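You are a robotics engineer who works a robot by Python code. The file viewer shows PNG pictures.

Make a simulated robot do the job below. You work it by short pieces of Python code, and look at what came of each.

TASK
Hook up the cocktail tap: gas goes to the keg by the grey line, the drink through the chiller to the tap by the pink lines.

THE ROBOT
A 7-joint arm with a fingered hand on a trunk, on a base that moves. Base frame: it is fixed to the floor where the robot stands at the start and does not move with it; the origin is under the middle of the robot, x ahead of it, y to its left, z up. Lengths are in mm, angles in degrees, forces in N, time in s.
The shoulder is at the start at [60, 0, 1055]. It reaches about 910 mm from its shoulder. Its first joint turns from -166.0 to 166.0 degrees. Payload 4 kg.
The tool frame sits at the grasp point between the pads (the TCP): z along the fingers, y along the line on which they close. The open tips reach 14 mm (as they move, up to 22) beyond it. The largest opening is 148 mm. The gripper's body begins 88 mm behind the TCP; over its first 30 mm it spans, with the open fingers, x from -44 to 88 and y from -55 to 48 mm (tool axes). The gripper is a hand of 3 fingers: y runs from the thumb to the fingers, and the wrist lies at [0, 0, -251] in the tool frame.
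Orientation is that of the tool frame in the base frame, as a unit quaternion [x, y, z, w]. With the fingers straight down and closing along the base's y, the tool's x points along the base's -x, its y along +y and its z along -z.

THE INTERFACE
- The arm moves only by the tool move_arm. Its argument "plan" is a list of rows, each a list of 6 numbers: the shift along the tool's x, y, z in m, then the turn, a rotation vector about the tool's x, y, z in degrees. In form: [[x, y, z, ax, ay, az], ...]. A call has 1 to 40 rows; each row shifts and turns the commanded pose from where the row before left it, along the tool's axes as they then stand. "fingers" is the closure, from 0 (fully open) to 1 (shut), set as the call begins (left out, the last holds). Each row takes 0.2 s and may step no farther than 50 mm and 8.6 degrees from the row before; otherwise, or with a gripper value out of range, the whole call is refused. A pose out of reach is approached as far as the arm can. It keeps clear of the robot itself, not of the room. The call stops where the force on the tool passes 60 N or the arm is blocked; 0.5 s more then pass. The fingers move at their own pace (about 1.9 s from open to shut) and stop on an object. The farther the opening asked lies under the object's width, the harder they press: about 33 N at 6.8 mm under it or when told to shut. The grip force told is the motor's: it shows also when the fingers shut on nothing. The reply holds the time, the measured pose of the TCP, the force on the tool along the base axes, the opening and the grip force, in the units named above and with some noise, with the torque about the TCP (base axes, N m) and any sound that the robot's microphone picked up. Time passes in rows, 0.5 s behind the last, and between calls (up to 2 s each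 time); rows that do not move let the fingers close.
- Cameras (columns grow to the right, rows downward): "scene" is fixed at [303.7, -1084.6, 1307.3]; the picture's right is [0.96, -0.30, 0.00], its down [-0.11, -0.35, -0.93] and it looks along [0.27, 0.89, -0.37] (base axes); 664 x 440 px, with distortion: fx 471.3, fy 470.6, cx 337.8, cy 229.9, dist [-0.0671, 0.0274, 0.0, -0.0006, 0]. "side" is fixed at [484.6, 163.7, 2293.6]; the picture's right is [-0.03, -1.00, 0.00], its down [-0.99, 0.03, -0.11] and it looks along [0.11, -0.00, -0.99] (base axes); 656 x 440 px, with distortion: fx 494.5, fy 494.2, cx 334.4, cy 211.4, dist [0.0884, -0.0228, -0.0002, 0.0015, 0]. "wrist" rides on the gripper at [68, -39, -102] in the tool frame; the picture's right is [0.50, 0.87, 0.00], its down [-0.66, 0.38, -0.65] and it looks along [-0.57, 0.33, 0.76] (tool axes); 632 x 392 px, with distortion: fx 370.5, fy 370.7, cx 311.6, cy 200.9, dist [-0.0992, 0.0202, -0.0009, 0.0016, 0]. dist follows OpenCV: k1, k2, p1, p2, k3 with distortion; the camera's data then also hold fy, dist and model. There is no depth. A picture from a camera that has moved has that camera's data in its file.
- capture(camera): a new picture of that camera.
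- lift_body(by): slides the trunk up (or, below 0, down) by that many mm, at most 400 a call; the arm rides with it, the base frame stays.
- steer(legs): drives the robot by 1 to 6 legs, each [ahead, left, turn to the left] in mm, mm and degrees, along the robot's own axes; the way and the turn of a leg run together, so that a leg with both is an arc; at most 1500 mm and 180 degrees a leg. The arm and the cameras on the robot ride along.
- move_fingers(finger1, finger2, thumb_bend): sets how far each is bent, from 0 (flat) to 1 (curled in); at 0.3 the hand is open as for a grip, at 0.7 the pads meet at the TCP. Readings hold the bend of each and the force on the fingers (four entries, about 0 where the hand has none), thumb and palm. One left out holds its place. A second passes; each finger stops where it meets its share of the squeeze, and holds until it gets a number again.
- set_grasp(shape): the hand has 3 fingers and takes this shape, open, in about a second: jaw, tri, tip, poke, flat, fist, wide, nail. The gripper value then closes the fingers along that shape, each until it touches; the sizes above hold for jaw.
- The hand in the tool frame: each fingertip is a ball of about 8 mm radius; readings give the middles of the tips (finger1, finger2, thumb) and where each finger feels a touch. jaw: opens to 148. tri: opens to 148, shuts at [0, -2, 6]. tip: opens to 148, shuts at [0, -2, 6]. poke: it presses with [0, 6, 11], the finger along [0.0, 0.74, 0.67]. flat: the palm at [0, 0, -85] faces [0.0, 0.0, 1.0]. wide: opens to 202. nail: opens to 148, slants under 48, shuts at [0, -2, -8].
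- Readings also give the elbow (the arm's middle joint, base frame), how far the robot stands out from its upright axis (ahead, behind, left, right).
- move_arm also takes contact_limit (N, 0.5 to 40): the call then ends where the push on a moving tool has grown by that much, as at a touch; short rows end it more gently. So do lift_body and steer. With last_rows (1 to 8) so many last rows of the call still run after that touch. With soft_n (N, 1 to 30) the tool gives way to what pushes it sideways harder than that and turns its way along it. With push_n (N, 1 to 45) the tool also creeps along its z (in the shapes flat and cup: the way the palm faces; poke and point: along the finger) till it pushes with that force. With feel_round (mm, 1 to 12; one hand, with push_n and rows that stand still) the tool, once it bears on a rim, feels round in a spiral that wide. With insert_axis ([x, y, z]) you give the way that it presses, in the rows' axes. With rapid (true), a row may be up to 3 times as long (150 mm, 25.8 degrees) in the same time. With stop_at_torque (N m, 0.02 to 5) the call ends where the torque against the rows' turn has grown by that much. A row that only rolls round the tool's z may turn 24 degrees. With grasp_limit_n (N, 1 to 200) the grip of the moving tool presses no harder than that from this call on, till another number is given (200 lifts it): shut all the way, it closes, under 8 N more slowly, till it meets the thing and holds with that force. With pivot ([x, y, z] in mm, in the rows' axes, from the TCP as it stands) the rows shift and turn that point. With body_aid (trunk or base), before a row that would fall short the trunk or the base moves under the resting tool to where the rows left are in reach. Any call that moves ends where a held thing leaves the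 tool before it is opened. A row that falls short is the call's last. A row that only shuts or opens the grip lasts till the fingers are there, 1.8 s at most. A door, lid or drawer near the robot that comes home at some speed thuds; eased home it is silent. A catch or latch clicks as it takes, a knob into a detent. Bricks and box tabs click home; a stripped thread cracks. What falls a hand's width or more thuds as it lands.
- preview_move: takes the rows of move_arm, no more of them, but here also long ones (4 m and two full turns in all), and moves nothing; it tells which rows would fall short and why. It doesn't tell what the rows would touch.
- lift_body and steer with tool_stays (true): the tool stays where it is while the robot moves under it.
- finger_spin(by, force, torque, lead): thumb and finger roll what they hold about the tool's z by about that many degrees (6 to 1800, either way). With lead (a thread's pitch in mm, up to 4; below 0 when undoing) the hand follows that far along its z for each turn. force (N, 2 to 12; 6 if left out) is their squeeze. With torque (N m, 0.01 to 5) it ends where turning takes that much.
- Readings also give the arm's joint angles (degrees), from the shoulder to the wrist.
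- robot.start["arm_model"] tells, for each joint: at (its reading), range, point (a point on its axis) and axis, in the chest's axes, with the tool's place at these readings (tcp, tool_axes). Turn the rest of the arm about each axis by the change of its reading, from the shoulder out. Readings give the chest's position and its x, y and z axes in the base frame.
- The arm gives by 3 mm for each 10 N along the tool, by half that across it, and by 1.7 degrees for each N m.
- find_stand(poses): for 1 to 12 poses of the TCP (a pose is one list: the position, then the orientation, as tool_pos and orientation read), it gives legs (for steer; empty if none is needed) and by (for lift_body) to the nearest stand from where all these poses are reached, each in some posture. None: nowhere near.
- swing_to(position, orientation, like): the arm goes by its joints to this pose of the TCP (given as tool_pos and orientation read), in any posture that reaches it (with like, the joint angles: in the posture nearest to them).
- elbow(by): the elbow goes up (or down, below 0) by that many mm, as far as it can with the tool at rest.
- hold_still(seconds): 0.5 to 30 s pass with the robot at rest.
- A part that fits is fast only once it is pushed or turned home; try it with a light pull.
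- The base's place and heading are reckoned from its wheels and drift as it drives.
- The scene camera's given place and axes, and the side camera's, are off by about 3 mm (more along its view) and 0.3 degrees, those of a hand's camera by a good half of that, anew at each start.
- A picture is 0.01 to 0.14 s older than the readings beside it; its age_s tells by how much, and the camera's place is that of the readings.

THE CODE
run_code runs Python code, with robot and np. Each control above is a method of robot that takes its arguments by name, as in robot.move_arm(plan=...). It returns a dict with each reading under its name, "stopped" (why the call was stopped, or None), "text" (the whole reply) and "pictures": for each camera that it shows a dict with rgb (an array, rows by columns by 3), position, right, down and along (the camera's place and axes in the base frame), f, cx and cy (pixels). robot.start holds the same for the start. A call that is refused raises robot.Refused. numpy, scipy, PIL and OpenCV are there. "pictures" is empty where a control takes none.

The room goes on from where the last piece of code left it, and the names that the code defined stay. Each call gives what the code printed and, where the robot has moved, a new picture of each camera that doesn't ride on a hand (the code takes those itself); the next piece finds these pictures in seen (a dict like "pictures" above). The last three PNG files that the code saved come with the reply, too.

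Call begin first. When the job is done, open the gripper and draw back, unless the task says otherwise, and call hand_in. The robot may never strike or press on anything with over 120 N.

Request:
begin()

```text
The code runs in /workdir/runs/start0.
clock: 0.0
tool_pos: [329.7, -123.9, 1148.5]
orientation: [-0.001, 1.0, -0.001, 0.0]
force: [0.1, 0.0, -0.1]
ft_torque: [0.01, 0.02, -0.04]
opening: 147.9
gripper_force: 0.1
shape: jaw
bend: [0.3, 0.3, 0.3]
finger forces: [0.0, 0.0, 0.1, 0.1, 0.0, 0.1]
fingertips: [[71.2, 41.0, 5.9], [-71.4, 40.8, 7.4], [-0.1, -81.8, 6.1]]
joint angles: [-40.3, -19.9, -48.9, 106.2, -14.9, 87.2, -96.2]
elbow: [8.8, -80.0, 1381.3]
trunk travel left (down, up): [-490.0, 100.0]
robot x, y, heading: [-0.7, 1.1, 0.1]
stands out: [412.0, 285.0, 333.0, 261.0]
chest position: [0.1, -0.5, 1054.4]
chest axes: [[1.0, 0.0, 0.0], [0.0, 1.0, 0.0], [0.0, 0.0, 1.0]]
at 0 s; pictures: scene, side
```

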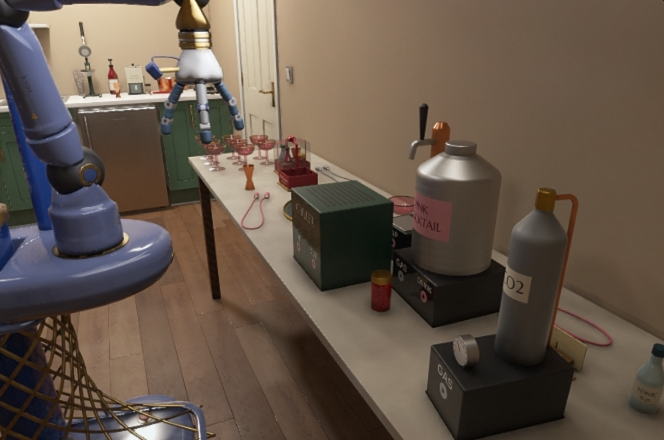

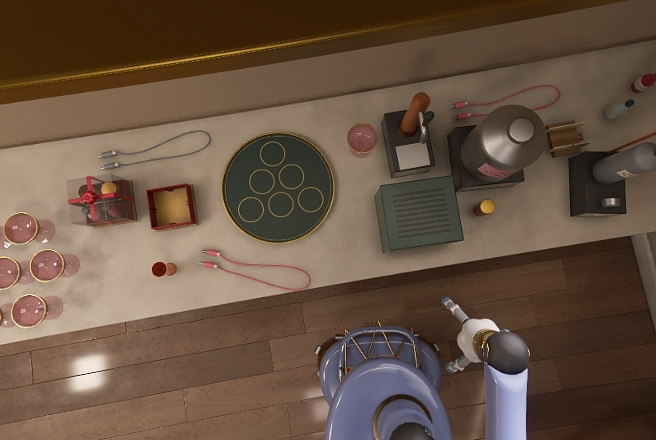

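```python
from PIL import Image
import cv2
print(robot.start.keys())
for k,v in robot.start.items():
    if k!='pictures': print(k, v)
for k,p in robot.start['pictures'].items():
    print(k,{a:(b if a!='rgb' else b.shape) for a,b in p.items()})
    Image.fromarray(p['rgb']).resize((p['rgb'].shape[1]*2,p['rgb'].shape[0]*2),Image.LANCZOS).save(f'{k}.png')
```

```text
dict_keys(['stopped', 'text', 'clock', 'tool_pos', 'orientation', 'force', 'ft_torque', 'opening', 'gripper_force', 'shape', 'bend', 'finger forces', 'fingertips', 'joint angles', 'elbow', 'trunk travel left (down, up)', 'robot x, y, heading', 'stands out', 'chest position', 'chest axes', 'pictures', 'arm_model'])
stopped None
text clock: 0.0
tool_pos: [329.7, -123.9, 1148.5]
orientation: [-0.001, 1.0, -0.001, 0.0]
force: [0.1, 0.0, -0.1]
ft_torque: [0.01, 0.02, -0.04]
opening: 147.9
gripper_force: 0.1
shape: jaw
bend: [0.3, 0.3, 0.3]
finger forces: [0.0, 0.0, 0.1, 0.1, 0.0, 0.1]
fingertips: [[71.2, 41.0, 5.9], [-71.4, 40.8, 7.4], [-0.1, -81.8, 6.1]]
joint angles: [-40.3, -19.9, -48.9, 106.2, -14.9, 87.2, -96.2]
elbow: [8.8, -80.0, 1381.3]
trunk travel left (down, up): [-490.0, 100.0]
robot x, y, heading: [-0.7, 1.1, 0.1]
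stands out: [412.0, 285.0, 333.0, 261.0]
chest position: [0.1, -0.5, 1054.4]
chest axes: [[1.0, 0.0, 0.0], [0.0, 1.0, 0.0], [0.0, 0.0, 1.0]]
clock 0.0
tool_pos [329.7, -123.9, 1148.5]
orientation [-0.001, 1.0, -0.001, 0.0]
force [0.1, 0.0, -0.1]
ft_torque [0.01, 0.02, -0.04]
opening 147.9
gripper_force 0.1
shape jaw
bend [0.3, 0.3, 0.3]
finger forces [0.0, 0.0, 0.1, 0.1, 0.0, 0.1]
fingertips [[71.2, 41.0, 5.9], [-71.4, 40.8, 7.4], [-0.1, -81.8, 6.1]]
joint angles [-40.3, -19.9, -48.9, 106.2, -14.9, 87.2, -96.2]
elbow [8.8, -80.0, 1381.3]
trunk travel left (down, up) [-490.0, 100.0]
robot x, y, heading [-0.7, 1.1, 0.1]
stands out [412.0, 285.0, 333.0, 261.0]
chest position [0.1, -0.5, 1054.4]
chest axes [[1.0, 0.0, 0.0], [0.0, 1.0, 0.0], [0.0, 0.0, 1.0]]
arm_model {'at': [-40.31, -19.85, -48.95, 106.23, -14.85, 87.22, -96.15], 'range': [[-164.0, 164.0], [-84.0, 118.0], [-147.0, 147.0], [2.0, 147.0], [-164.0, 164.0], [-115.0, 115.0], [-172.0, 172.0]], 'point': [[60.0, 0.0, -161.7], [60.0, 0.0, 0.2], [33.9, -22.2, 95.2], [7.9, -80.4, 324.9], [111.4, -100.9, 355.1], [329.7, -124.5, 344.4], [329.7, -124.5, 274.4]], 'axis': [[0.0, 0.0, -1.0], [-0.6469, 0.7625, 0.0], [-0.2589, -0.2197, 0.9406], [0.116, 0.9597, 0.2561], [0.9931, -0.107, -0.0487], [0.1071, 0.9942, 0.0001], [-0.0002, 0.0001, -1.0]], 'slides': [False, False, False, False, False, False, False], 'tcp': [329.7, -124.5, 93.8], 'tool_axes': [[-1.0, 0.0, 0.0002], [0.0, 1.0, 0.0001], [-0.0002, 0.0001, -1.0]]}
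scene {'position': array([  303.7, -1084.6,  1307.3]), 'right': array([ 0.9552, -0.2958,  0.    ]), 'down': array([-0.1099, -0.3547, -0.9285]), 'along': array([ 0.2747,  0.8869, -0.3713]), 'f': 471.3, 'cx': 337.8, 'cy': 229.9, 'fy': 470.6, 'dist': array([-0.0671,  0.0274,  0.    , -0.0006,  0.    ]), 'model': 'radial', 'age_s': 0.014, 'rgb': (440, 664, 3)}
wrist {'position': array([ 262.4, -162.4, 1252.3]), 'right': array([-4.994e-01,  8.663e-01, -8.000e-04]), 'down': array([0.6553, 0.3784, 0.6537]), 'along': array([ 0.5666,  0.326 , -0.7568]), 'f': 370.5, 'cx': 311.6, 'cy': 200.9, 'fy': 370.7, 'dist': array([-0.0992,  0.0202, -0.0009,  0.0016,  0.    ]), 'model': 'radial', 'age_s': 0.022, 'rgb': (392, 632, 3)}
side {'position': array([ 484.6,  163.7, 2293.6]), 'right': array([-0.0329, -0.9995,  0.    ]), 'down': array([-0.9929,  0.0327, -0.1146]), 'along': array([ 0.1145, -0.0038, -0.9934]), 'f': 494.5, 'cx': 334.4, 'cy': 211.4, 'fy': 494.2, 'dist': array([ 0.0884, -0.0228, -0.0002,  0.0015,  0.    ]), 'model': 'radial', 'age_s': 0.038, 'rgb': (440, 656, 3)}
at 0 s; pictures: scene.png, wrist.png, side.png
```

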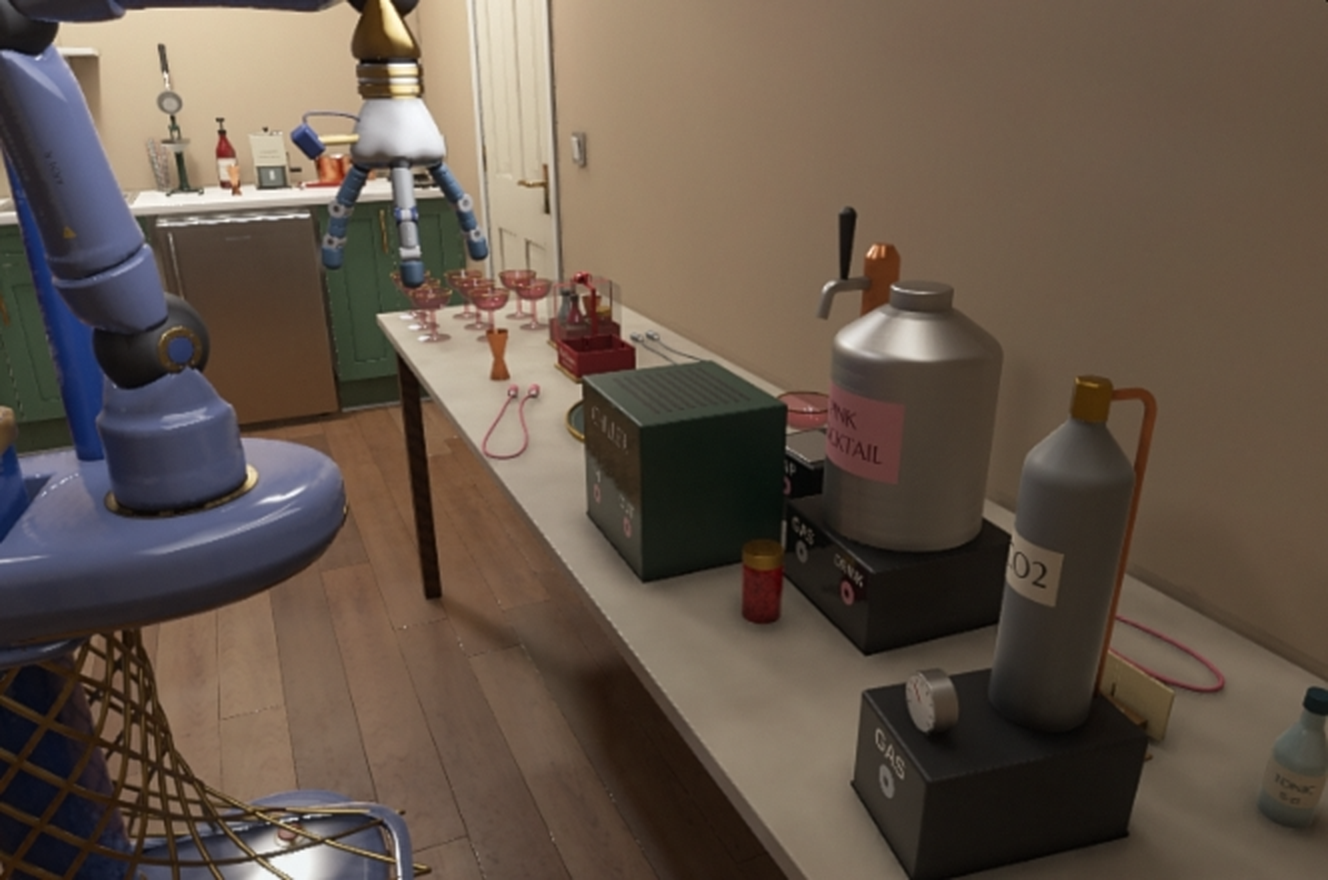

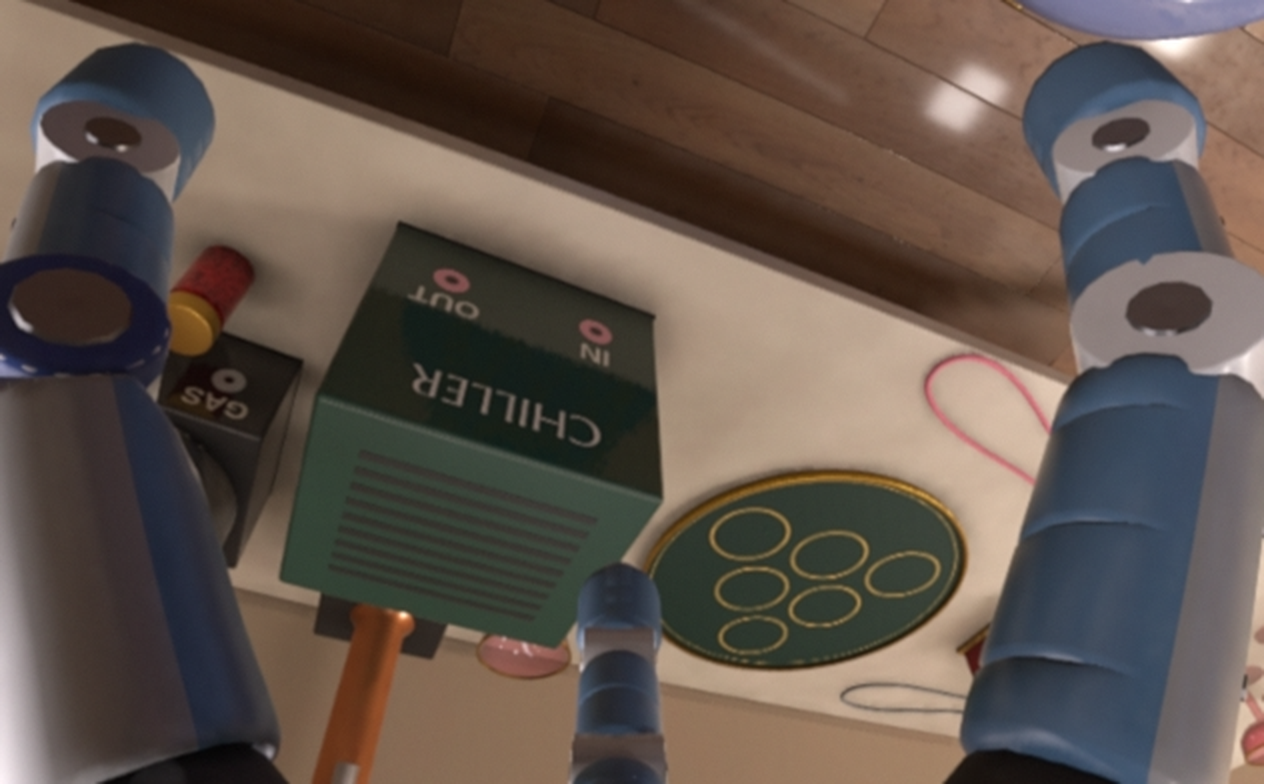

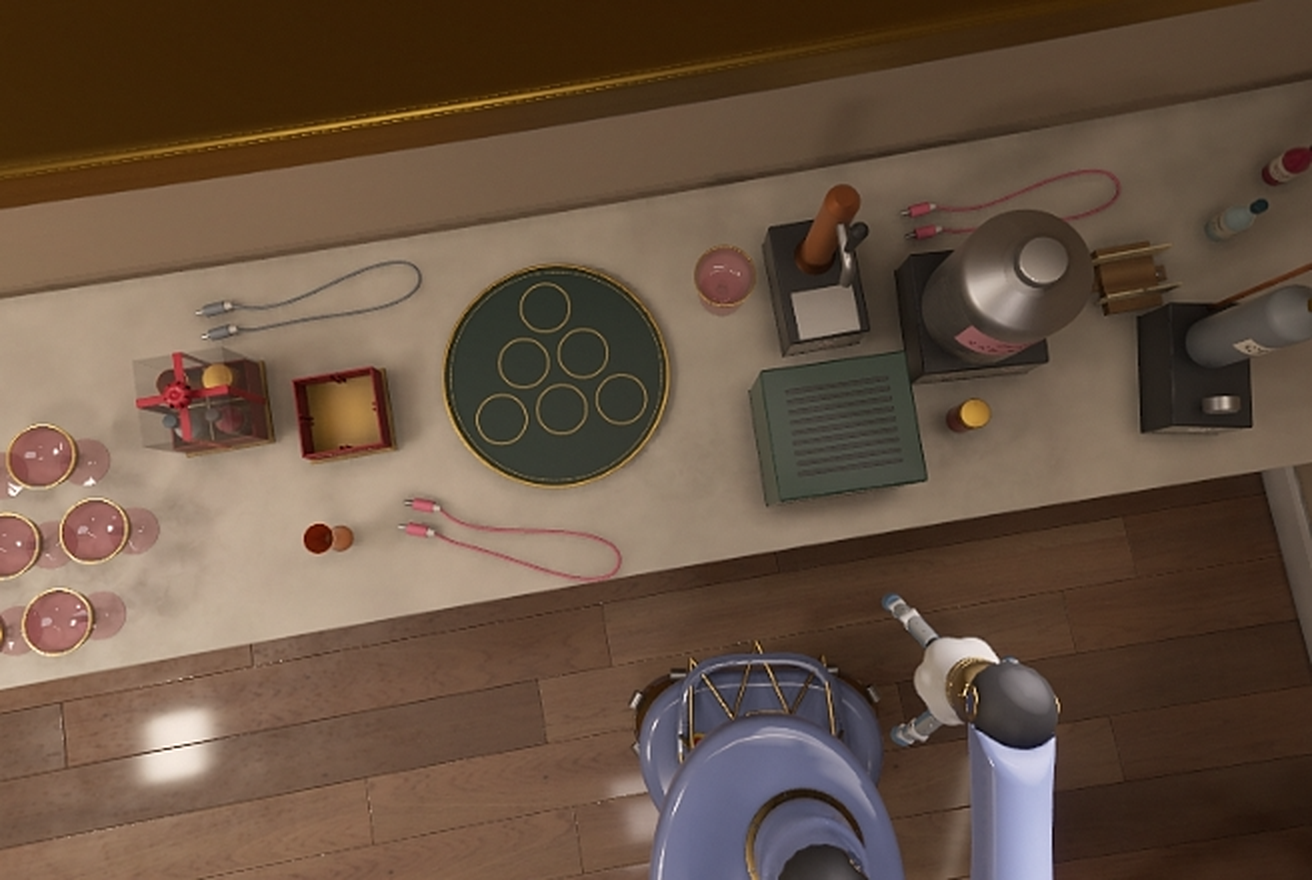

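```python
from scipy.spatial.transform import Rotation as Rot
import time
def K_(p): return np.array([[p['f'],0,p['cx']],[0,p.get('fy',p['f']),p['cy']],[0,0,1.]])
def R_(p):
    M=np.array([p['right'],p['down'],p['along']],float)
    U,S,Vt=np.linalg.svd(M); return U@Vt
def ray(p,uv):
    n=cv2.undistortPointsIter(np.array([[uv]],float),K_(p),np.array(p['dist'],float),None,None,(3,50,1e-9))[0,0]
    d=R_(p).T@np.array([n[0],n[1],1.]); return np.array(p['position'],float),d/np.linalg.norm(d)
def proj(p,X):
    X=np.atleast_2d(np.array(X,float)); Xc=(X-p['position'])@R_(p).T
    uv,_=cv2.projectPoints(Xc,np.zeros(3),np.zeros(3),K_(p),np.array(p['dist'],float)); return uv[:,0]
def onz(p,uv,z):
    o,d=ray(p,uv); return o+d*(z-o[2])/d[2]
def onplane(p,uv,P,n):
    o,d=ray(p,uv); return o+d*np.dot(np.array(P)-o,n)/np.dot(d,n)
def tri(obs):
    A=np.zeros((3,3));b=np.zeros(3);L=[]
    for p,uv in obs:
        o,d=ray(p,uv);M=np.eye(3)-np.outer(d,d);A+=M;b+=M@o;L.append((o,M))
    X=np.linalg.solve(A,b); return X,[round(float(np.linalg.norm(M@(X-o))),1) for o,M in L]
def crop(p,box,s,name,grid=True,gain=1.0,gamma=1.0):
    im=p['rgb'] if isinstance(p,dict) else p
    x0,y0,x1,y1=[int(v) for v in box]
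    x0=max(x0,0);y0=max(y0,0);x1=min(x1,im.shape[1]);y1=min(y1,im.shape[0])
    c=im[y0:y1,x0:x1].astype(float)
    c=np.clip(255*(c*gain/255)**gamma,0,255).astype(np.uint8)
    c=cv2.resize(c,None,fx=s,fy=s,interpolation=cv2.INTER_CUBIC)
    if grid:
        st=10 if s>=5 else (20 if s>=3 else 50)
        for x in range((x0//st+1)*st,x1,st):
            X=int((x-x0+.5)*s);cv2.line(c,(X,0),(X,8),(255,255,0),1);cv2.putText(c,str(x),(X-12,20),0,0.38,(255,255,0),1)
        for y in range((y0//st+1)*st,y1,st):
            Y=int((y-y0+.5)*s);cv2.line(c,(0,Y),(8,Y),(255,255,0),1);cv2.putText(c,str(y),(10,Y+4),0,0.38,(255,255,0),1)
    if name: Image.fromarray(c).save(name)
    return c
np.set_printoptions(precision=1,suppress=True)
S0=robot.start['pictures']; sc,sd,wr=S0['scene'],S0['side'],S0['wrist']
h=lambda a,b:(a/2-.25,b/2-.25)
print('chiller top FR',tri([(sc,h(641,427)),(sd,h(928,480)),(wr,h(320,397))]))
print('chiller top FL',tri([(sc,h(583,376)),(sd,h(779,503)),(wr,h(662,497))]))
print('chiller top BR',tri([(sc,h(785,405)),(sd,h(904,352)),(wr,h(280,579))]))
print('chiller bot FR',tri([(sc,h(643,582)),(wr,h(400,223))]))
print('chiller bot FL',tri([(sc,h(586,514)),(wr,h(655,316))]))
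print('IN',tri([(sc,h(597,492)),(wr,h(595,331))]))
print('OUT',tri([(sc,h(627,526)),(wr,h(451,280))]))
print('kegGAS',tri([(sc,h(802,551)),(wr,h(229,380))]))
crop(sd,(340,60,656,290),4,'a.png',gamma=0.7)
crop(sc,(270,150,600,440),4,'b.png',gamma=0.7)
```

```text
chiller top FR (array([ 547.6, -179.1,  971.1]), [2.2, 3.7, 2.5])
chiller top FL (array([524.7,  15.1, 971.4]), [1.6, 1.4, 2.2])
chiller top BR (array([ 720.7, -159.9,  971.3]), [2.2, 2.8, 1.3])
chiller bot FR (array([ 545.9, -179.1,  785.2]), [1.1, 1.1])
chiller bot FL (array([522.7,  15.1, 786.8]), [1.7, 1.7])
IN (array([527. , -32.8, 836.9]), [0.4, 0.4])
OUT (array([ 539.3, -133.8,  835. ]), [0.4, 0.4])
kegGAS (array([ 705.8, -249.7,  833.6]), [0.5, 0.5])
at 0 s; pictures: a.png, b.png
```

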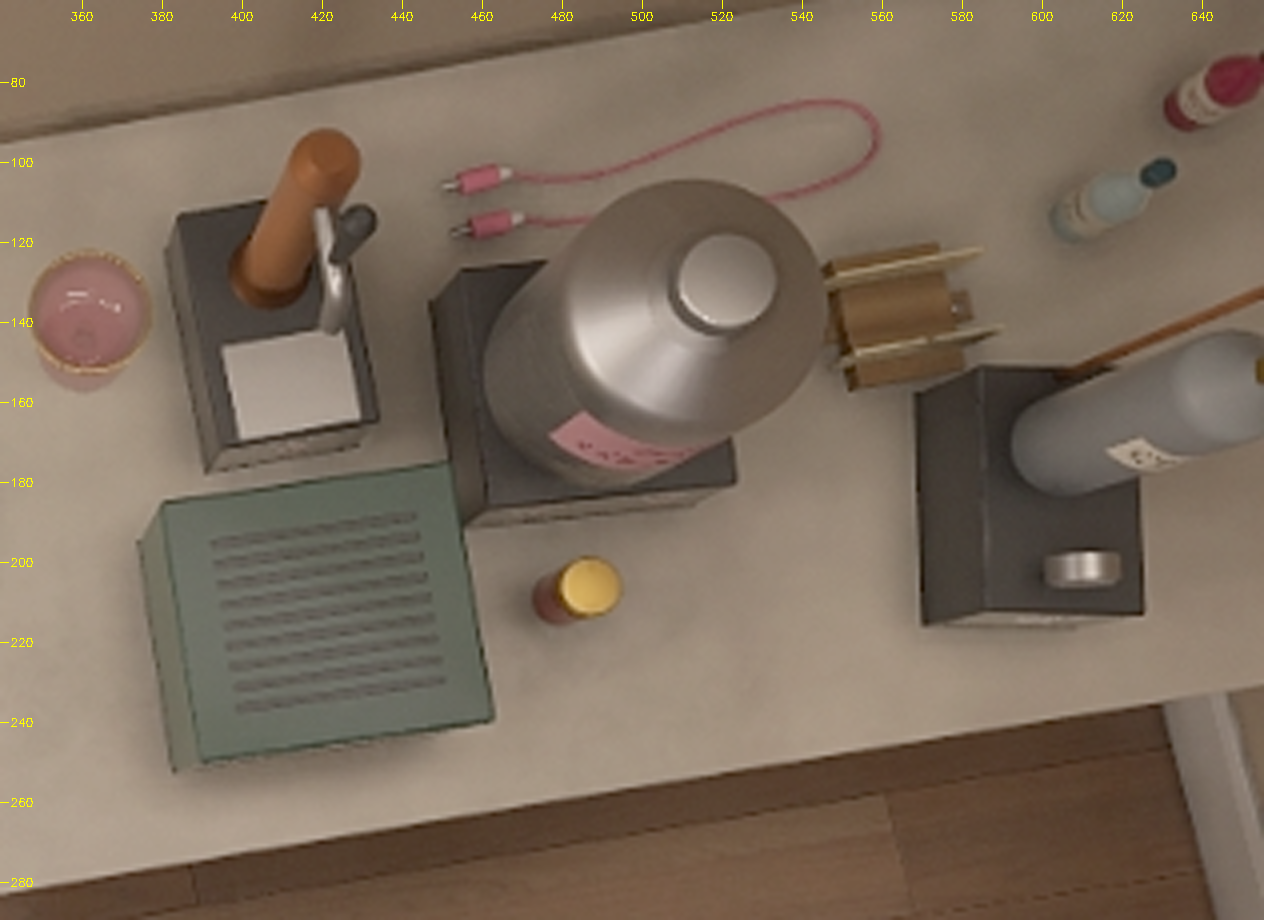

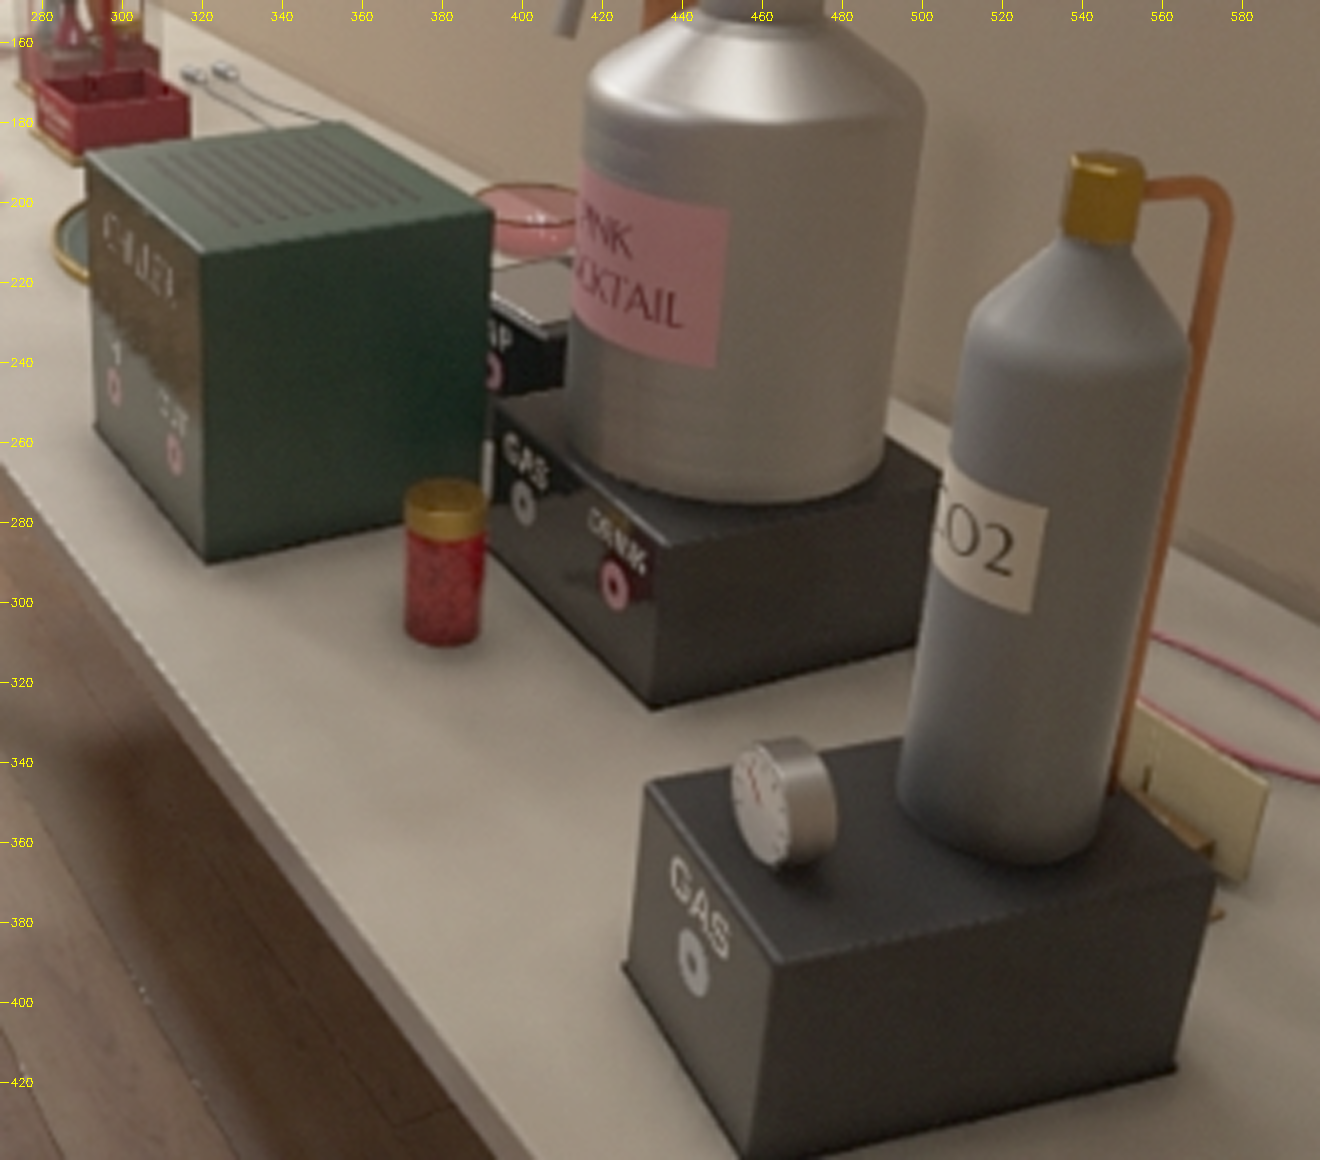

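```python
ZT=786
A=lambda x,y:(340+x/4-.5,60+y/4-.5)
B=lambda x,y:(270+x/4-.5,150+y/4-.5)
print('keg base top FR',tri([(sd,A(737,483)),(sc,B(662,545))]))
print('keg base top FL',tri([(sd,A(484,510)),(sc,B(494,407))]))
print('keg bot FR',onz(sc,B(653,710),ZT), onz(sd,A(695,505),ZT),'FL',onz(sd,A(465,527),ZT),'BL',onz(sd,A(430,302),ZT))
print('co2 top FR',tri([(sd,A(1144,614)),(sc,B(778,965))]))
print('co2 top FL',tri([(sd,A(984,612)),(sc,B(645,783))]))
print('co2 bot FL',tri([(sd,A(921,626)),(sc,B(622,967))]))
print('co2 top BL',onz(sd,A(979,367),880))
print('jar top',tri([(sd,A(590,587)),(sc,B(445,495))]), 'bottom',onz(sd,A(560,597),ZT))
for n,uv in dict(FL=(218,455),FR=(379,422),BL=(179,214)).items(): print('tap top',n,onz(sd,A(*uv),880))
for n,uv in dict(FL=(206,473),FR=(358,446),BL=(163,250)).items(): print('tap bot',n,onz(sd,A(*uv),ZT))
for n,uv in dict(tap=(490,372),kg=(524,503),kd=(615,586),co=(694,962)).items(): print(n,onz(sc,B(*uv),835))
print('keg top',tri([(sd,A(727,282)),(sc,h(922,287))]))
print('tap col top',tri([(sd,A(328,158)),(sc,h(882,247))]),'handle',tri([(sd,A(360,220)),(sc,h(848,210))]),'spout',tri([(sd,A(332,325)),(sc,h(823,316))]))
print('co2 top',onplane(sc,B(1107,165),[720,0,0],[1,0,0]))
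for n,uv in dict(pinkB1=(480,179),pinkB2=(490,224)).items(): print(n,onz(sd,A(*uv),ZT+8))
for n,uv in dict(pinkA1=(424,506),pinkA2=(418,530),grey1=(219,308),grey2=(225,332),e1=(0,689),e2=(1290,466),w1=(0,298),w2=(1312,78)).items(): print(n,onz(sd,h(*uv),ZT+(8 if n[0] in 'pg' else 0)))
def ortho(p,z,xr,yr,s,name,gamma=0.7):
    xs=np.arange(xr[1],xr[0],-1/s);ys=np.arange(yr[1],yr[0],-1/s)
    X,Y=np.meshgrid(xs,ys,indexing='ij');P=np.stack([X,Y,np.full_like(X,z)],-1).reshape(-1,3)
    Xc=(P-p['position'])@R_(p).T;a=Xc[:,0]/Xc[:,2];b=Xc[:,1]/Xc[:,2];r2=a*a+b*b;k1,k2,p1,p2,k3=p['dist']
    f=1+k1*r2+k2*r2*r2;u=(a*f+2*p1*a*b+p2*(r2+2*a*a))*p['f']+p['cx'];v=(b*f+p1*(r2+2*b*b)+2*p2*a*b)*p['fy']+p['cy']
    u[Xc[:,2]<=0]=-10
    im=cv2.remap(p['rgb'],u.reshape(X.shape).astype(np.float32),v.reshape(X.shape).astype(np.float32),cv2.INTER_CUBIC)
    im=(255*(im/255.)**gamma).astype(np.uint8)
    st=100 if s<1.5 else (50 if s<3 else (20 if s<6 else 10))
    for x in range(int(np.ceil(xr[0]/st))*st,int(xr[1]),st):
        r=int((xr[1]-x)*s);cv2.line(im,(0,r),(10,r),(255,255,0),1);cv2.putText(im,str(x),(12,r+4),0,0.4,(255,255,0),1)
        for y in range(int(np.ceil(yr[0]/st))*st,int(yr[1]),st): cv2.circle(im,(int((yr[1]-y)*s),r),1,(0,255,255),-1)
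    for y in range(int(np.ceil(yr[0]/st))*st,int(yr[1]),st):
        c=int((yr[1]-y)*s);cv2.line(im,(c,0),(c,10),(255,255,0),1);cv2.putText(im,str(y),(c-14,22),0,0.4,(255,255,0),1)
    if name: Image.fromarray(im).save(name)
    return im
ortho(sd,ZT+5,(300,1200),(-850,1000),0.9,'o.png');
```

```text
keg base top FR (array([ 717.1, -385.2,  877.2]), [2.9, 2.9])
keg base top FL (array([ 705.8, -207.3,  873.6]), [1.5, 1.5])
keg bot FR [ 715.5 -388.3  786. ] [ 719.2 -389.5  786. ] FL [ 708.3 -215.7  786. ] BL [ 885.5 -198.8  786. ]
co2 top FR (array([ 615.3, -657.2,  874.4]), [1.6, 1.6])
co2 top FL (array([ 620.6, -550.1,  874. ]), [1.2, 1.2])
co2 bot FL (array([ 619.6, -548.8,  783.4]), [1.8, 1.8])
co2 top BL [ 796.8 -559.2  880. ]
jar top (array([ 647.6, -281.7,  863.9]), [2.4, 2.4]) bottom [ 652.  -283.8  786. ]
tap top FL [753.1 -17.9 880. ]
tap top FR [ 773.2 -134.9  880. ]
tap top BL [933.1   2.8 880. ]
tap bot FL [757.2 -20.1 786. ]
tap bot FR [ 774.2 -137.7  786. ]
tap bot BL [934.6   5.7 786. ]
tap [758.7 -79.3 835. ]
kg [ 704.7 -251.4  835. ]
kd [ 711.  -348.2  835. ]
co [ 613.2 -607.2  835. ]
keg top (array([ 799.2, -291.7, 1127. ]), [0.6, 0.6])
tap col top (array([ 884.4,  -59.5, 1126.7]), [1.7, 1.7]) handle (array([ 831.1,  -67.4, 1173.2]), [1.4, 1.4]) spout (array([ 802.6,  -72.5, 1049. ]), [0.3, 0.3])
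co2 top [ 720.  -626.3 1136. ]
pinkB1 [ 978.9 -240.2  794. ]
pinkB2 [ 943.  -245.9  794. ]
pinkA1 [544.4 531.  794. ]
pinkA2 [508.8 540.  794. ]
grey1 [856.6 837.4 794. ]
grey2 [819.2 828.2 794. ]
e1 [ 305.3 1133.6  786. ]
e2 [ 564.4 -757.6  786. ]
w1 [ 881.6 1160.7  786. ]
w2 [1159.1 -843.8  786. ]
at 0 s; pictures: o.png
```

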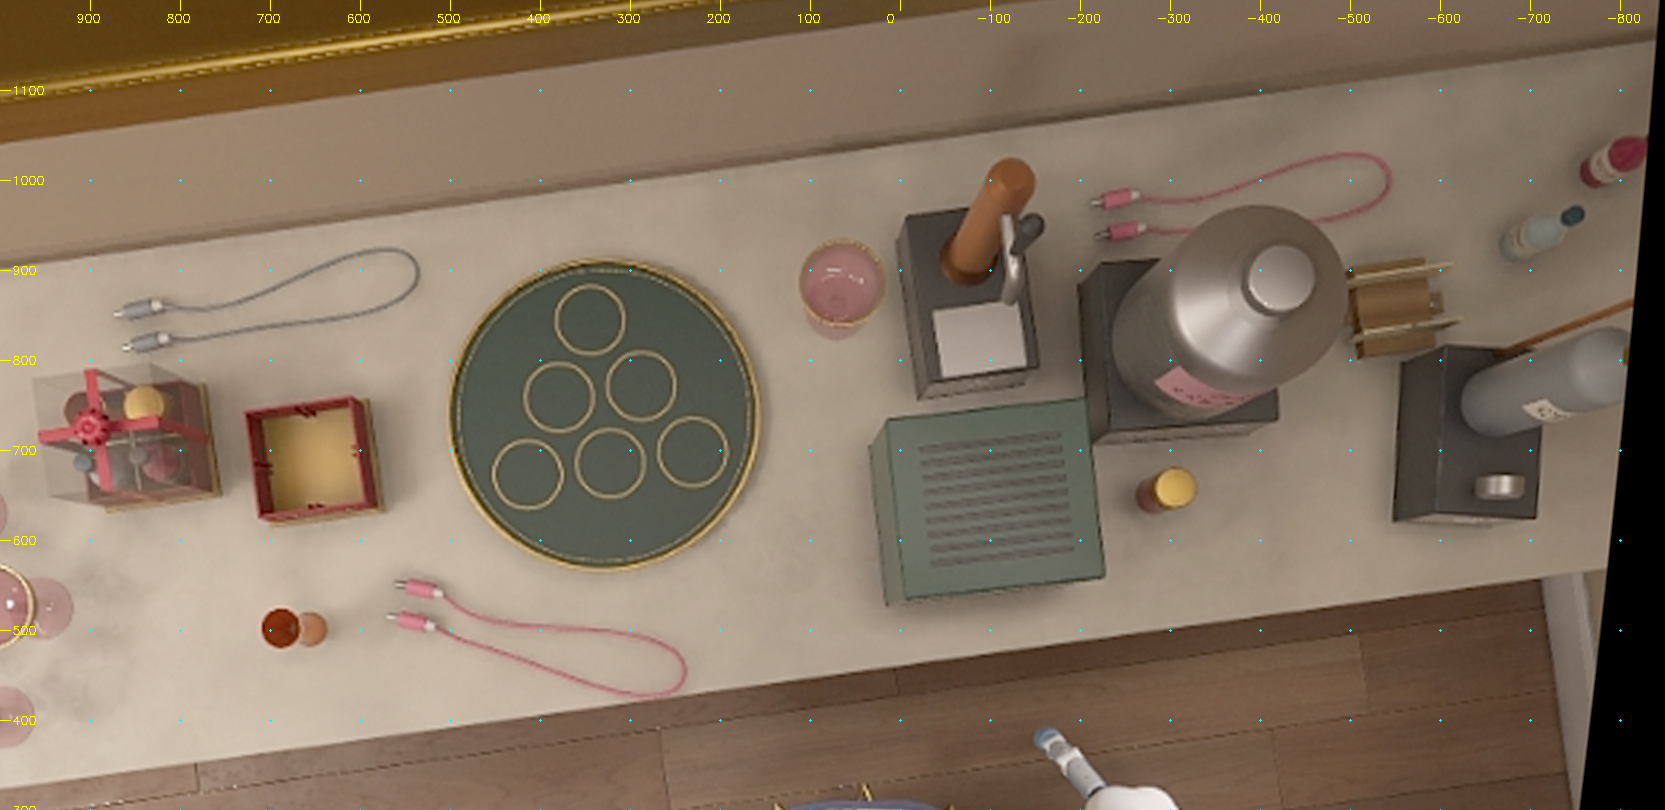

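```python
last=robot.start
def upd(r):
    global last
    if 'tool_pos' in r: last=r
    return r
def P_(): return np.array(last['tool_pos'],float)
def Q_(): return Rot.from_quat(last['orientation'])
def brief(r=None):
    r=r or last
    print({k:r.get(k) for k in ['stopped','tool_pos','orientation','force','ft_torque','opening','gripper_force','joint angles']})
    ex=[l for l in r['text'].split('\n') if l.split(':')[0] not in robot.start.keys() and not l.startswith('at ')]
    if ex: print('   ',ex)
def rows_to(p0,R0,p1,R1,step=40,astep=7,n=None):
    p0=np.array(p0,float);p1=np.array(p1,float)
    rv=(R0.inv()*R1).as_rotvec()
    if n is None: n=max(1,int(np.ceil(max(np.linalg.norm(p1-p0)/step,np.degrees(np.linalg.norm(rv))/astep))))
    rows=[]
    for i in range(n):
        Ri=R0*Rot.from_rotvec(rv*i/n)
        rows.append([float(v) for v in list(Ri.inv().apply((p1-p0)/n)/1000)+list(np.degrees(rv/n))])
    return rows
def path_rows(wps,step=40,astep=7):
    p,R=P_(),Q_();rows=[]
    for q,Rq in wps:
        q=p if q is None else np.array(q,float); Rq=R if Rq is None else Rq
        rows+=rows_to(p,R,q,Rq,step,astep);p,R=q,Rq
    return rows
def go(p=None,R=None,step=40,astep=7,quiet=False,wps=None,**kw):
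    rows=path_rows(wps or [(p,R)],step,astep)
    while rows:
        r=upd(robot.move_arm(plan=rows[:40],**kw));rows=rows[40:]
        if r['stopped']: break
    if not quiet or r['stopped']: brief(r)
    return r
def prev(p=None,R=None,wps=None):
    rows=path_rows(wps or [(p,R)],100,20)
    r=robot.preview_move(plan=rows);print(r['text']);return r
def cap(c='wrist'):
    r=robot.capture(camera=c);upd(r);p=r['pictures'][c];p['tool_pos']=P_();p['tool_R']=Q_();return p
def still(n=1,**kw): return upd(robot.move_arm(plan=[[0]*6]*n,**kw))
def save(p,name,s=2,gamma=0.8): crop(p,(0,0,2000,2000),s,name,gamma=gamma)
ims=[];FT={}
for shape in ['jaw','tip','nail']:
    upd(robot.set_grasp(shape=shape))
    row=[]
    for f in [0.6,0.75,0.88,1.0]:
        r=still(4,fingers=f); FT[shape,f]=r['fingertips']
        print(shape,f,r['opening'],r['bend'],r['fingertips'])
        if f in (0.75,1.0):
            s_=cap('scene');w=cap('wrist')
            row.append(crop(s_,(140,10,260,150),2.8,None,grid=False,gamma=0.8)[:392]);row.append(w['rgb'][:,130:530])
    ims.append(np.hstack(row))
Image.fromarray(np.vstack(ims)).save('a.png')
print(r['text'])
```

```text
jaw 0.6 58.4 [0.54, 0.54, 0.54] [[32.8, 19.2, 5.4], [-32.9, 19.3, 5.7], [-0.2, -36.9, 5.8]]
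jaw 0.75 35.7 [0.6, 0.6, 0.6] [[23.0, 13.8, 5.7], [-23.5, 12.7, 5.0], [0.6, -26.6, 6.2]]
jaw 0.88 17.7 [0.65, 0.65, 0.65] [[14.9, 8.2, 6.2], [-14.3, 7.9, 5.4], [-0.3, -17.2, 6.1]]
jaw 1.0 0.0 [0.71, 0.71, 0.7] [[4.7, 3.1, 4.9], [-4.8, 2.8, 5.2], [0.5, -4.8, 4.9]]
tip 0.6 59.4 [0.54, 0.54, 0.54] [[33.2, 18.8, 6.2], [-33.3, 18.7, 6.6], [-0.6, -38.3, 5.0]]
tip 0.75 36.7 [0.6, 0.6, 0.6] [[22.5, 13.2, 6.4], [-22.6, 13.3, 6.0], [0.0, -25.8, 5.4]]
tip 0.88 17.3 [0.66, 0.66, 0.65] [[12.8, 7.0, 5.4], [-12.5, 8.4, 5.9], [-0.5, -17.2, 5.3]]
tip 1.0 0.1 [0.71, 0.71, 0.7] [[5.7, 2.8, 6.1], [-4.8, 3.1, 5.7], [0.1, -5.2, 5.0]]
nail 0.6 58.4 [0.56, 0.56, 0.46] [[31.8, 19.4, -2.2], [-31.8, 19.0, -1.5], [0.7, -36.5, -2.2]]
nail 0.75 36.2 [0.64, 0.64, 0.54] [[22.5, 13.4, -8.3], [-23.5, 12.8, -8.3], [0.7, -25.3, -8.2]]
nail 0.88 16.3 [0.71, 0.71, 0.59] [[14.5, 8.4, -7.5], [-13.5, 7.5, -7.7], [-0.2, -16.2, -7.7]]
nail 1.0 0.1 [0.75, 0.75, 0.83] [[4.9, 3.9, -7.3], [-5.6, 4.0, -8.5], [0.2, -5.5, -9.3]]
clock: 26.4
tool_pos: [329.8, -123.9, 1148.5]
orientation: [-0.001, 1.0, -0.001, 0.0]
force: [-0.1, -0.2, -0.6]
mean force: [0.26, 0.15, -0.07]
ft_torque: [0.0, -0.02, -0.04]
opening: 0.1
gripper_force: 33.5
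shape: nail
bend: [0.75, 0.75, 0.83]
finger forces: [0.0, 0.0, 0.0, 0.0, 0.1, 0.0]
fingertips: [[4.9, 3.9, -7.3], [-5.6, 4.0, -8.5], [0.2, -5.5, -9.3]]
joint angles: [-40.3, -19.9, -48.9, 106.2, -14.9, 87.2, -96.2]
elbow: [8.8, -80.0, 1381.3]
joints allow a turn about the tool's z of: [280.0, -120.0]
trunk travel left (down, up): [-490.0, 100.0]
robot x, y, heading: [-0.7, 1.1, 0.1]
stands out: [387.0, 285.0, 333.0, 261.0]
chest position: [0.1, -0.5, 1054.4]
chest axes: [[1.0, 0.0, 0.0], [0.0, 1.0, 0.0], [0.0, 0.0, 1.0]]
at 26 s; pictures: scene, side, a.png
```

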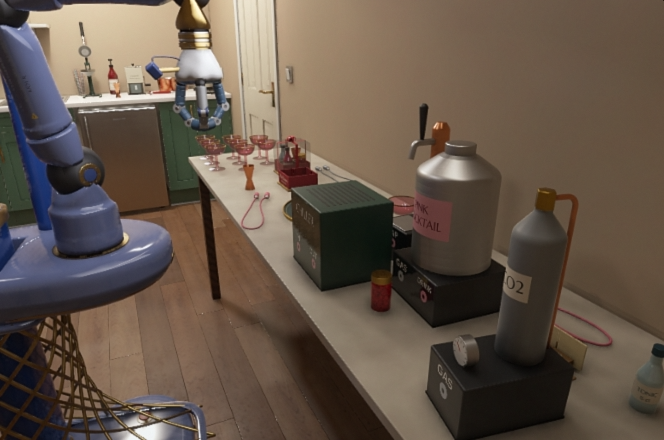

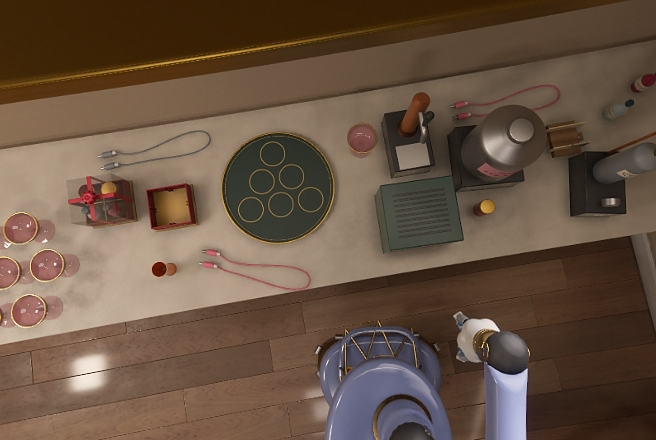

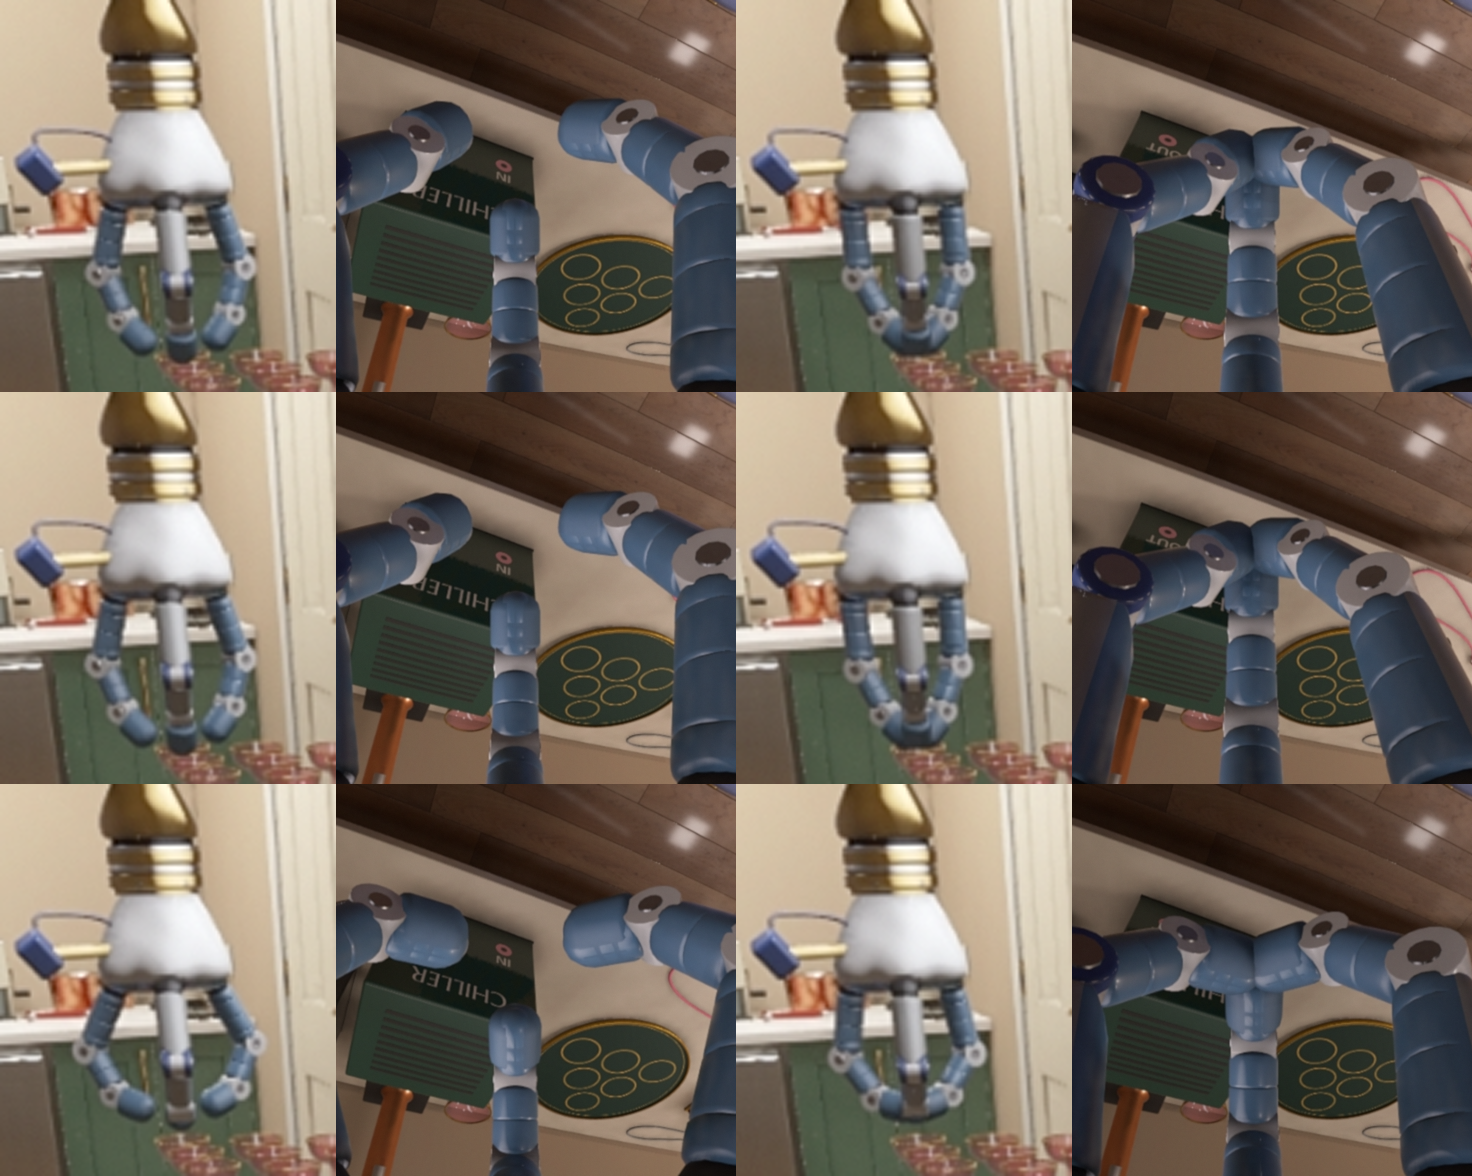

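```python
AM=robot.start['arm_model']
def fk(q,chest=None,axes=None):
    chest=np.array(last['chest position'] if chest is None else chest,float);C=np.array(last['chest axes'] if axes is None else axes,float).T
    T=np.eye(4);pts=[]
    for i in range(7):
        p=np.array(AM['point'][i]);a=np.array(AM['axis'][i]);a=a/np.linalg.norm(a)
        pts.append(T[:3,:3]@p+T[:3,3])
        R=Rot.from_rotvec(a*np.radians(q[i]-AM['at'][i])).as_matrix();M=np.eye(4);M[:3,:3]=R;M[:3,3]=p-R@p;T=T@M
    pts.append(T[:3,:3]@np.array(AM['tcp'])+T[:3,3])
    return np.array(pts)@C.T+chest, C@T[:3,:3]@np.array(AM['tool_axes']).T
w=cap('wrist')
CAMP=Q_().inv().apply(w['position']-P_()); CAMR=Q_().inv().as_matrix()@R_(w).T
print(CAMP,np.round(CAMR.T,3).tolist())
def campose(c,look,up):
    z=np.array(look,float);z/=np.linalg.norm(z);y=-np.array(up,float);y-=z*(y@z);y/=np.linalg.norm(y);x=np.cross(y,z)
    R=Rot.from_matrix(np.array([x,y,z]).T@CAMR.T);return np.array(c,float)-R.apply(CAMP),R
def ori(yaw,tilt,roll=0):
    # tool z leans 'tilt' deg from straight down toward heading yaw; roll 0: tool x forward/up
    return Rot.from_euler('z',yaw,degrees=True)*Rot.from_euler('y',-tilt,degrees=True)*Rot.from_quat([1,0,0,0])*Rot.from_euler('z',roll,degrees=True)
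upd(robot.set_grasp(shape='jaw'))
go([400,-120,1200],None,fingers=0.0)
r=upd(robot.move_arm(plan=[[0,0,0,0,0,21]]*10));brief()
p,R=campose([690,-110,1330],[0.15,0,-1],[1,0,0]);print(p,R.as_matrix())
prev(p,R);
print('platform',tri([(sd,h(787,714)),(sc,h(345,505))]))
```

```text
[  67.5  -38.6 -103.7] [[0.498, 0.867, -0.001], [-0.656, 0.376, -0.654], [-0.567, 0.326, 0.756]]
{'stopped': None, 'tool_pos': [399.8, -120.3, 1200.7], 'orientation': [-0.001, 1.0, -0.001, -0.001], 'force': [-0.5, -0.9, -0.6], 'ft_torque': [0.0, 0.01, 0.02], 'opening': 147.7, 'gripper_force': 0.0, 'joint angles': [-42.4, 1.7, -63.7, 85.1, 1.5, 94.3, -111.2]}
    ["joints allow a turn about the tool's z of: [330.0, -60.0]"]
{'stopped': None, 'tool_pos': [399.2, -121.4, 1199.0], 'orientation': [0.965, -0.261, -0.001, 0.001], 'force': [-0.4, 0.2, -0.5], 'ft_torque': [-0.01, -0.01, 0.01], 'opening': 147.7, 'gripper_force': 0.0, 'joint angles': [-46.3, 2.2, -68.2, 85.1, 2.0, 94.3, 98.6]}
    ["joints allow a turn about the tool's z of: [120.0, -270.0]"]
[ 718.2 -109.8 1203.5] [[ 0.6 -0.3  0.8]
 [-0.5 -0.9  0. ]
 [ 0.7 -0.4 -0.7]]
every row is in reach
fingertips at the last pose, as now bent (base frame): [[750.0, -179.0, 1233.0], [670.0, -108.0, 1139.0], [749.0, -37.0, 1233.0]]
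platform (array([229.3,   5.3, 842. ]), [2.4, 2.4])
at 31 s; pictures: scene, side
```

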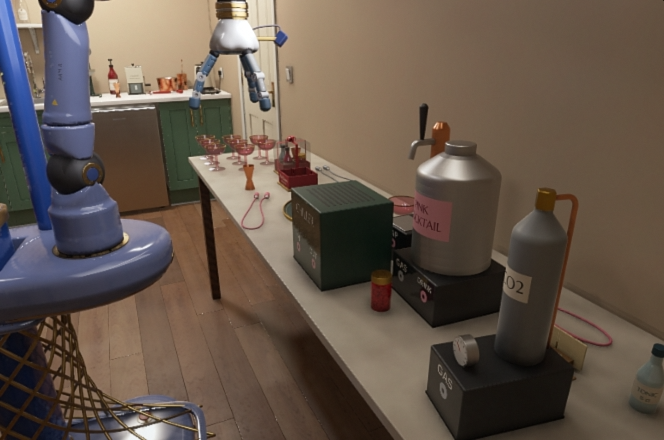

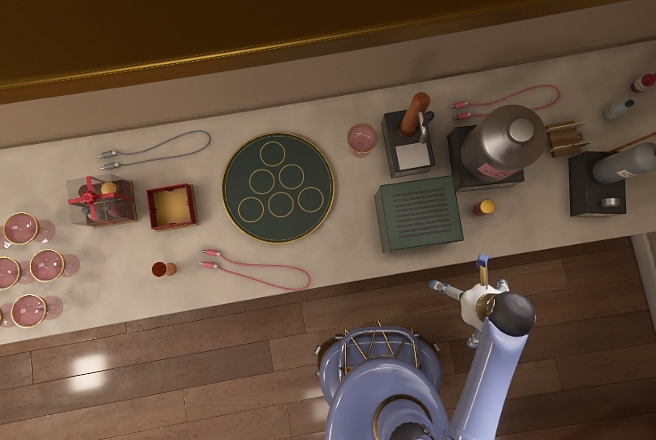

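```python
go(p,R);V1=cap();save(V1,'a.png')
p,R=campose([600,-330,1330],[0.45,0,-1],[1,0,0]);print(p)
go(p,R);V2=cap();save(V2,'b.png')
p,R=campose([560,130,1200],[0.5,-0.5,-1],[1,-1,0]);print(p)
go(wps=[([600,-100,1230],None),([600,130,1230],R),(p,R)]);V3=cap();save(V3,'c.png')
```

```text
{'stopped': None, 'tool_pos': [718.9, -107.0, 1205.1], 'orientation': [0.878, -0.235, 0.401, -0.111], 'force': [-0.5, -0.3, -0.1], 'ft_torque': [-0.06, 0.0, -0.01], 'opening': 147.7, 'gripper_force': 0.1, 'joint angles': [-21.5, 29.3, -55.0, 72.6, 54.0, 48.9, 78.4]}
    ["joints allow a turn about the tool's z of: [100.0, -270.0]"]
[ 661.4 -329.8 1215.8]
{'stopped': None, 'tool_pos': [661.6, -331.3, 1218.2], 'orientation': [0.816, -0.213, 0.52, -0.138], 'force': [-0.9, 0.1, 0.0], 'ft_torque': [-0.01, 0.0, 0.05], 'opening': 147.7, 'gripper_force': 0.0, 'joint angles': [14.1, 30.3, -43.0, 75.3, 85.5, 56.1, 37.0]}
    ["joints allow a turn about the tool's z of: [130.0, -210.0]"]
[ 618.2   72.1 1099.7]
{'stopped': None, 'tool_pos': [619.9, 72.6, 1098.9], 'orientation': [0.623, -0.476, 0.615, 0.079], 'force': [-0.1, 0.3, -0.3], 'ft_torque': [-0.02, 0.01, -0.02], 'opening': 147.7, 'gripper_force': 0.0, 'joint angles': [96.9, -81.5, 80.6, 102.7, 30.6, 31.3, 170.3]}
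    ["joints allow a turn about the tool's z of: [0.0, -360.0]"]
at 39 s; pictures: scene, side, a.png, b.png, c.png
```

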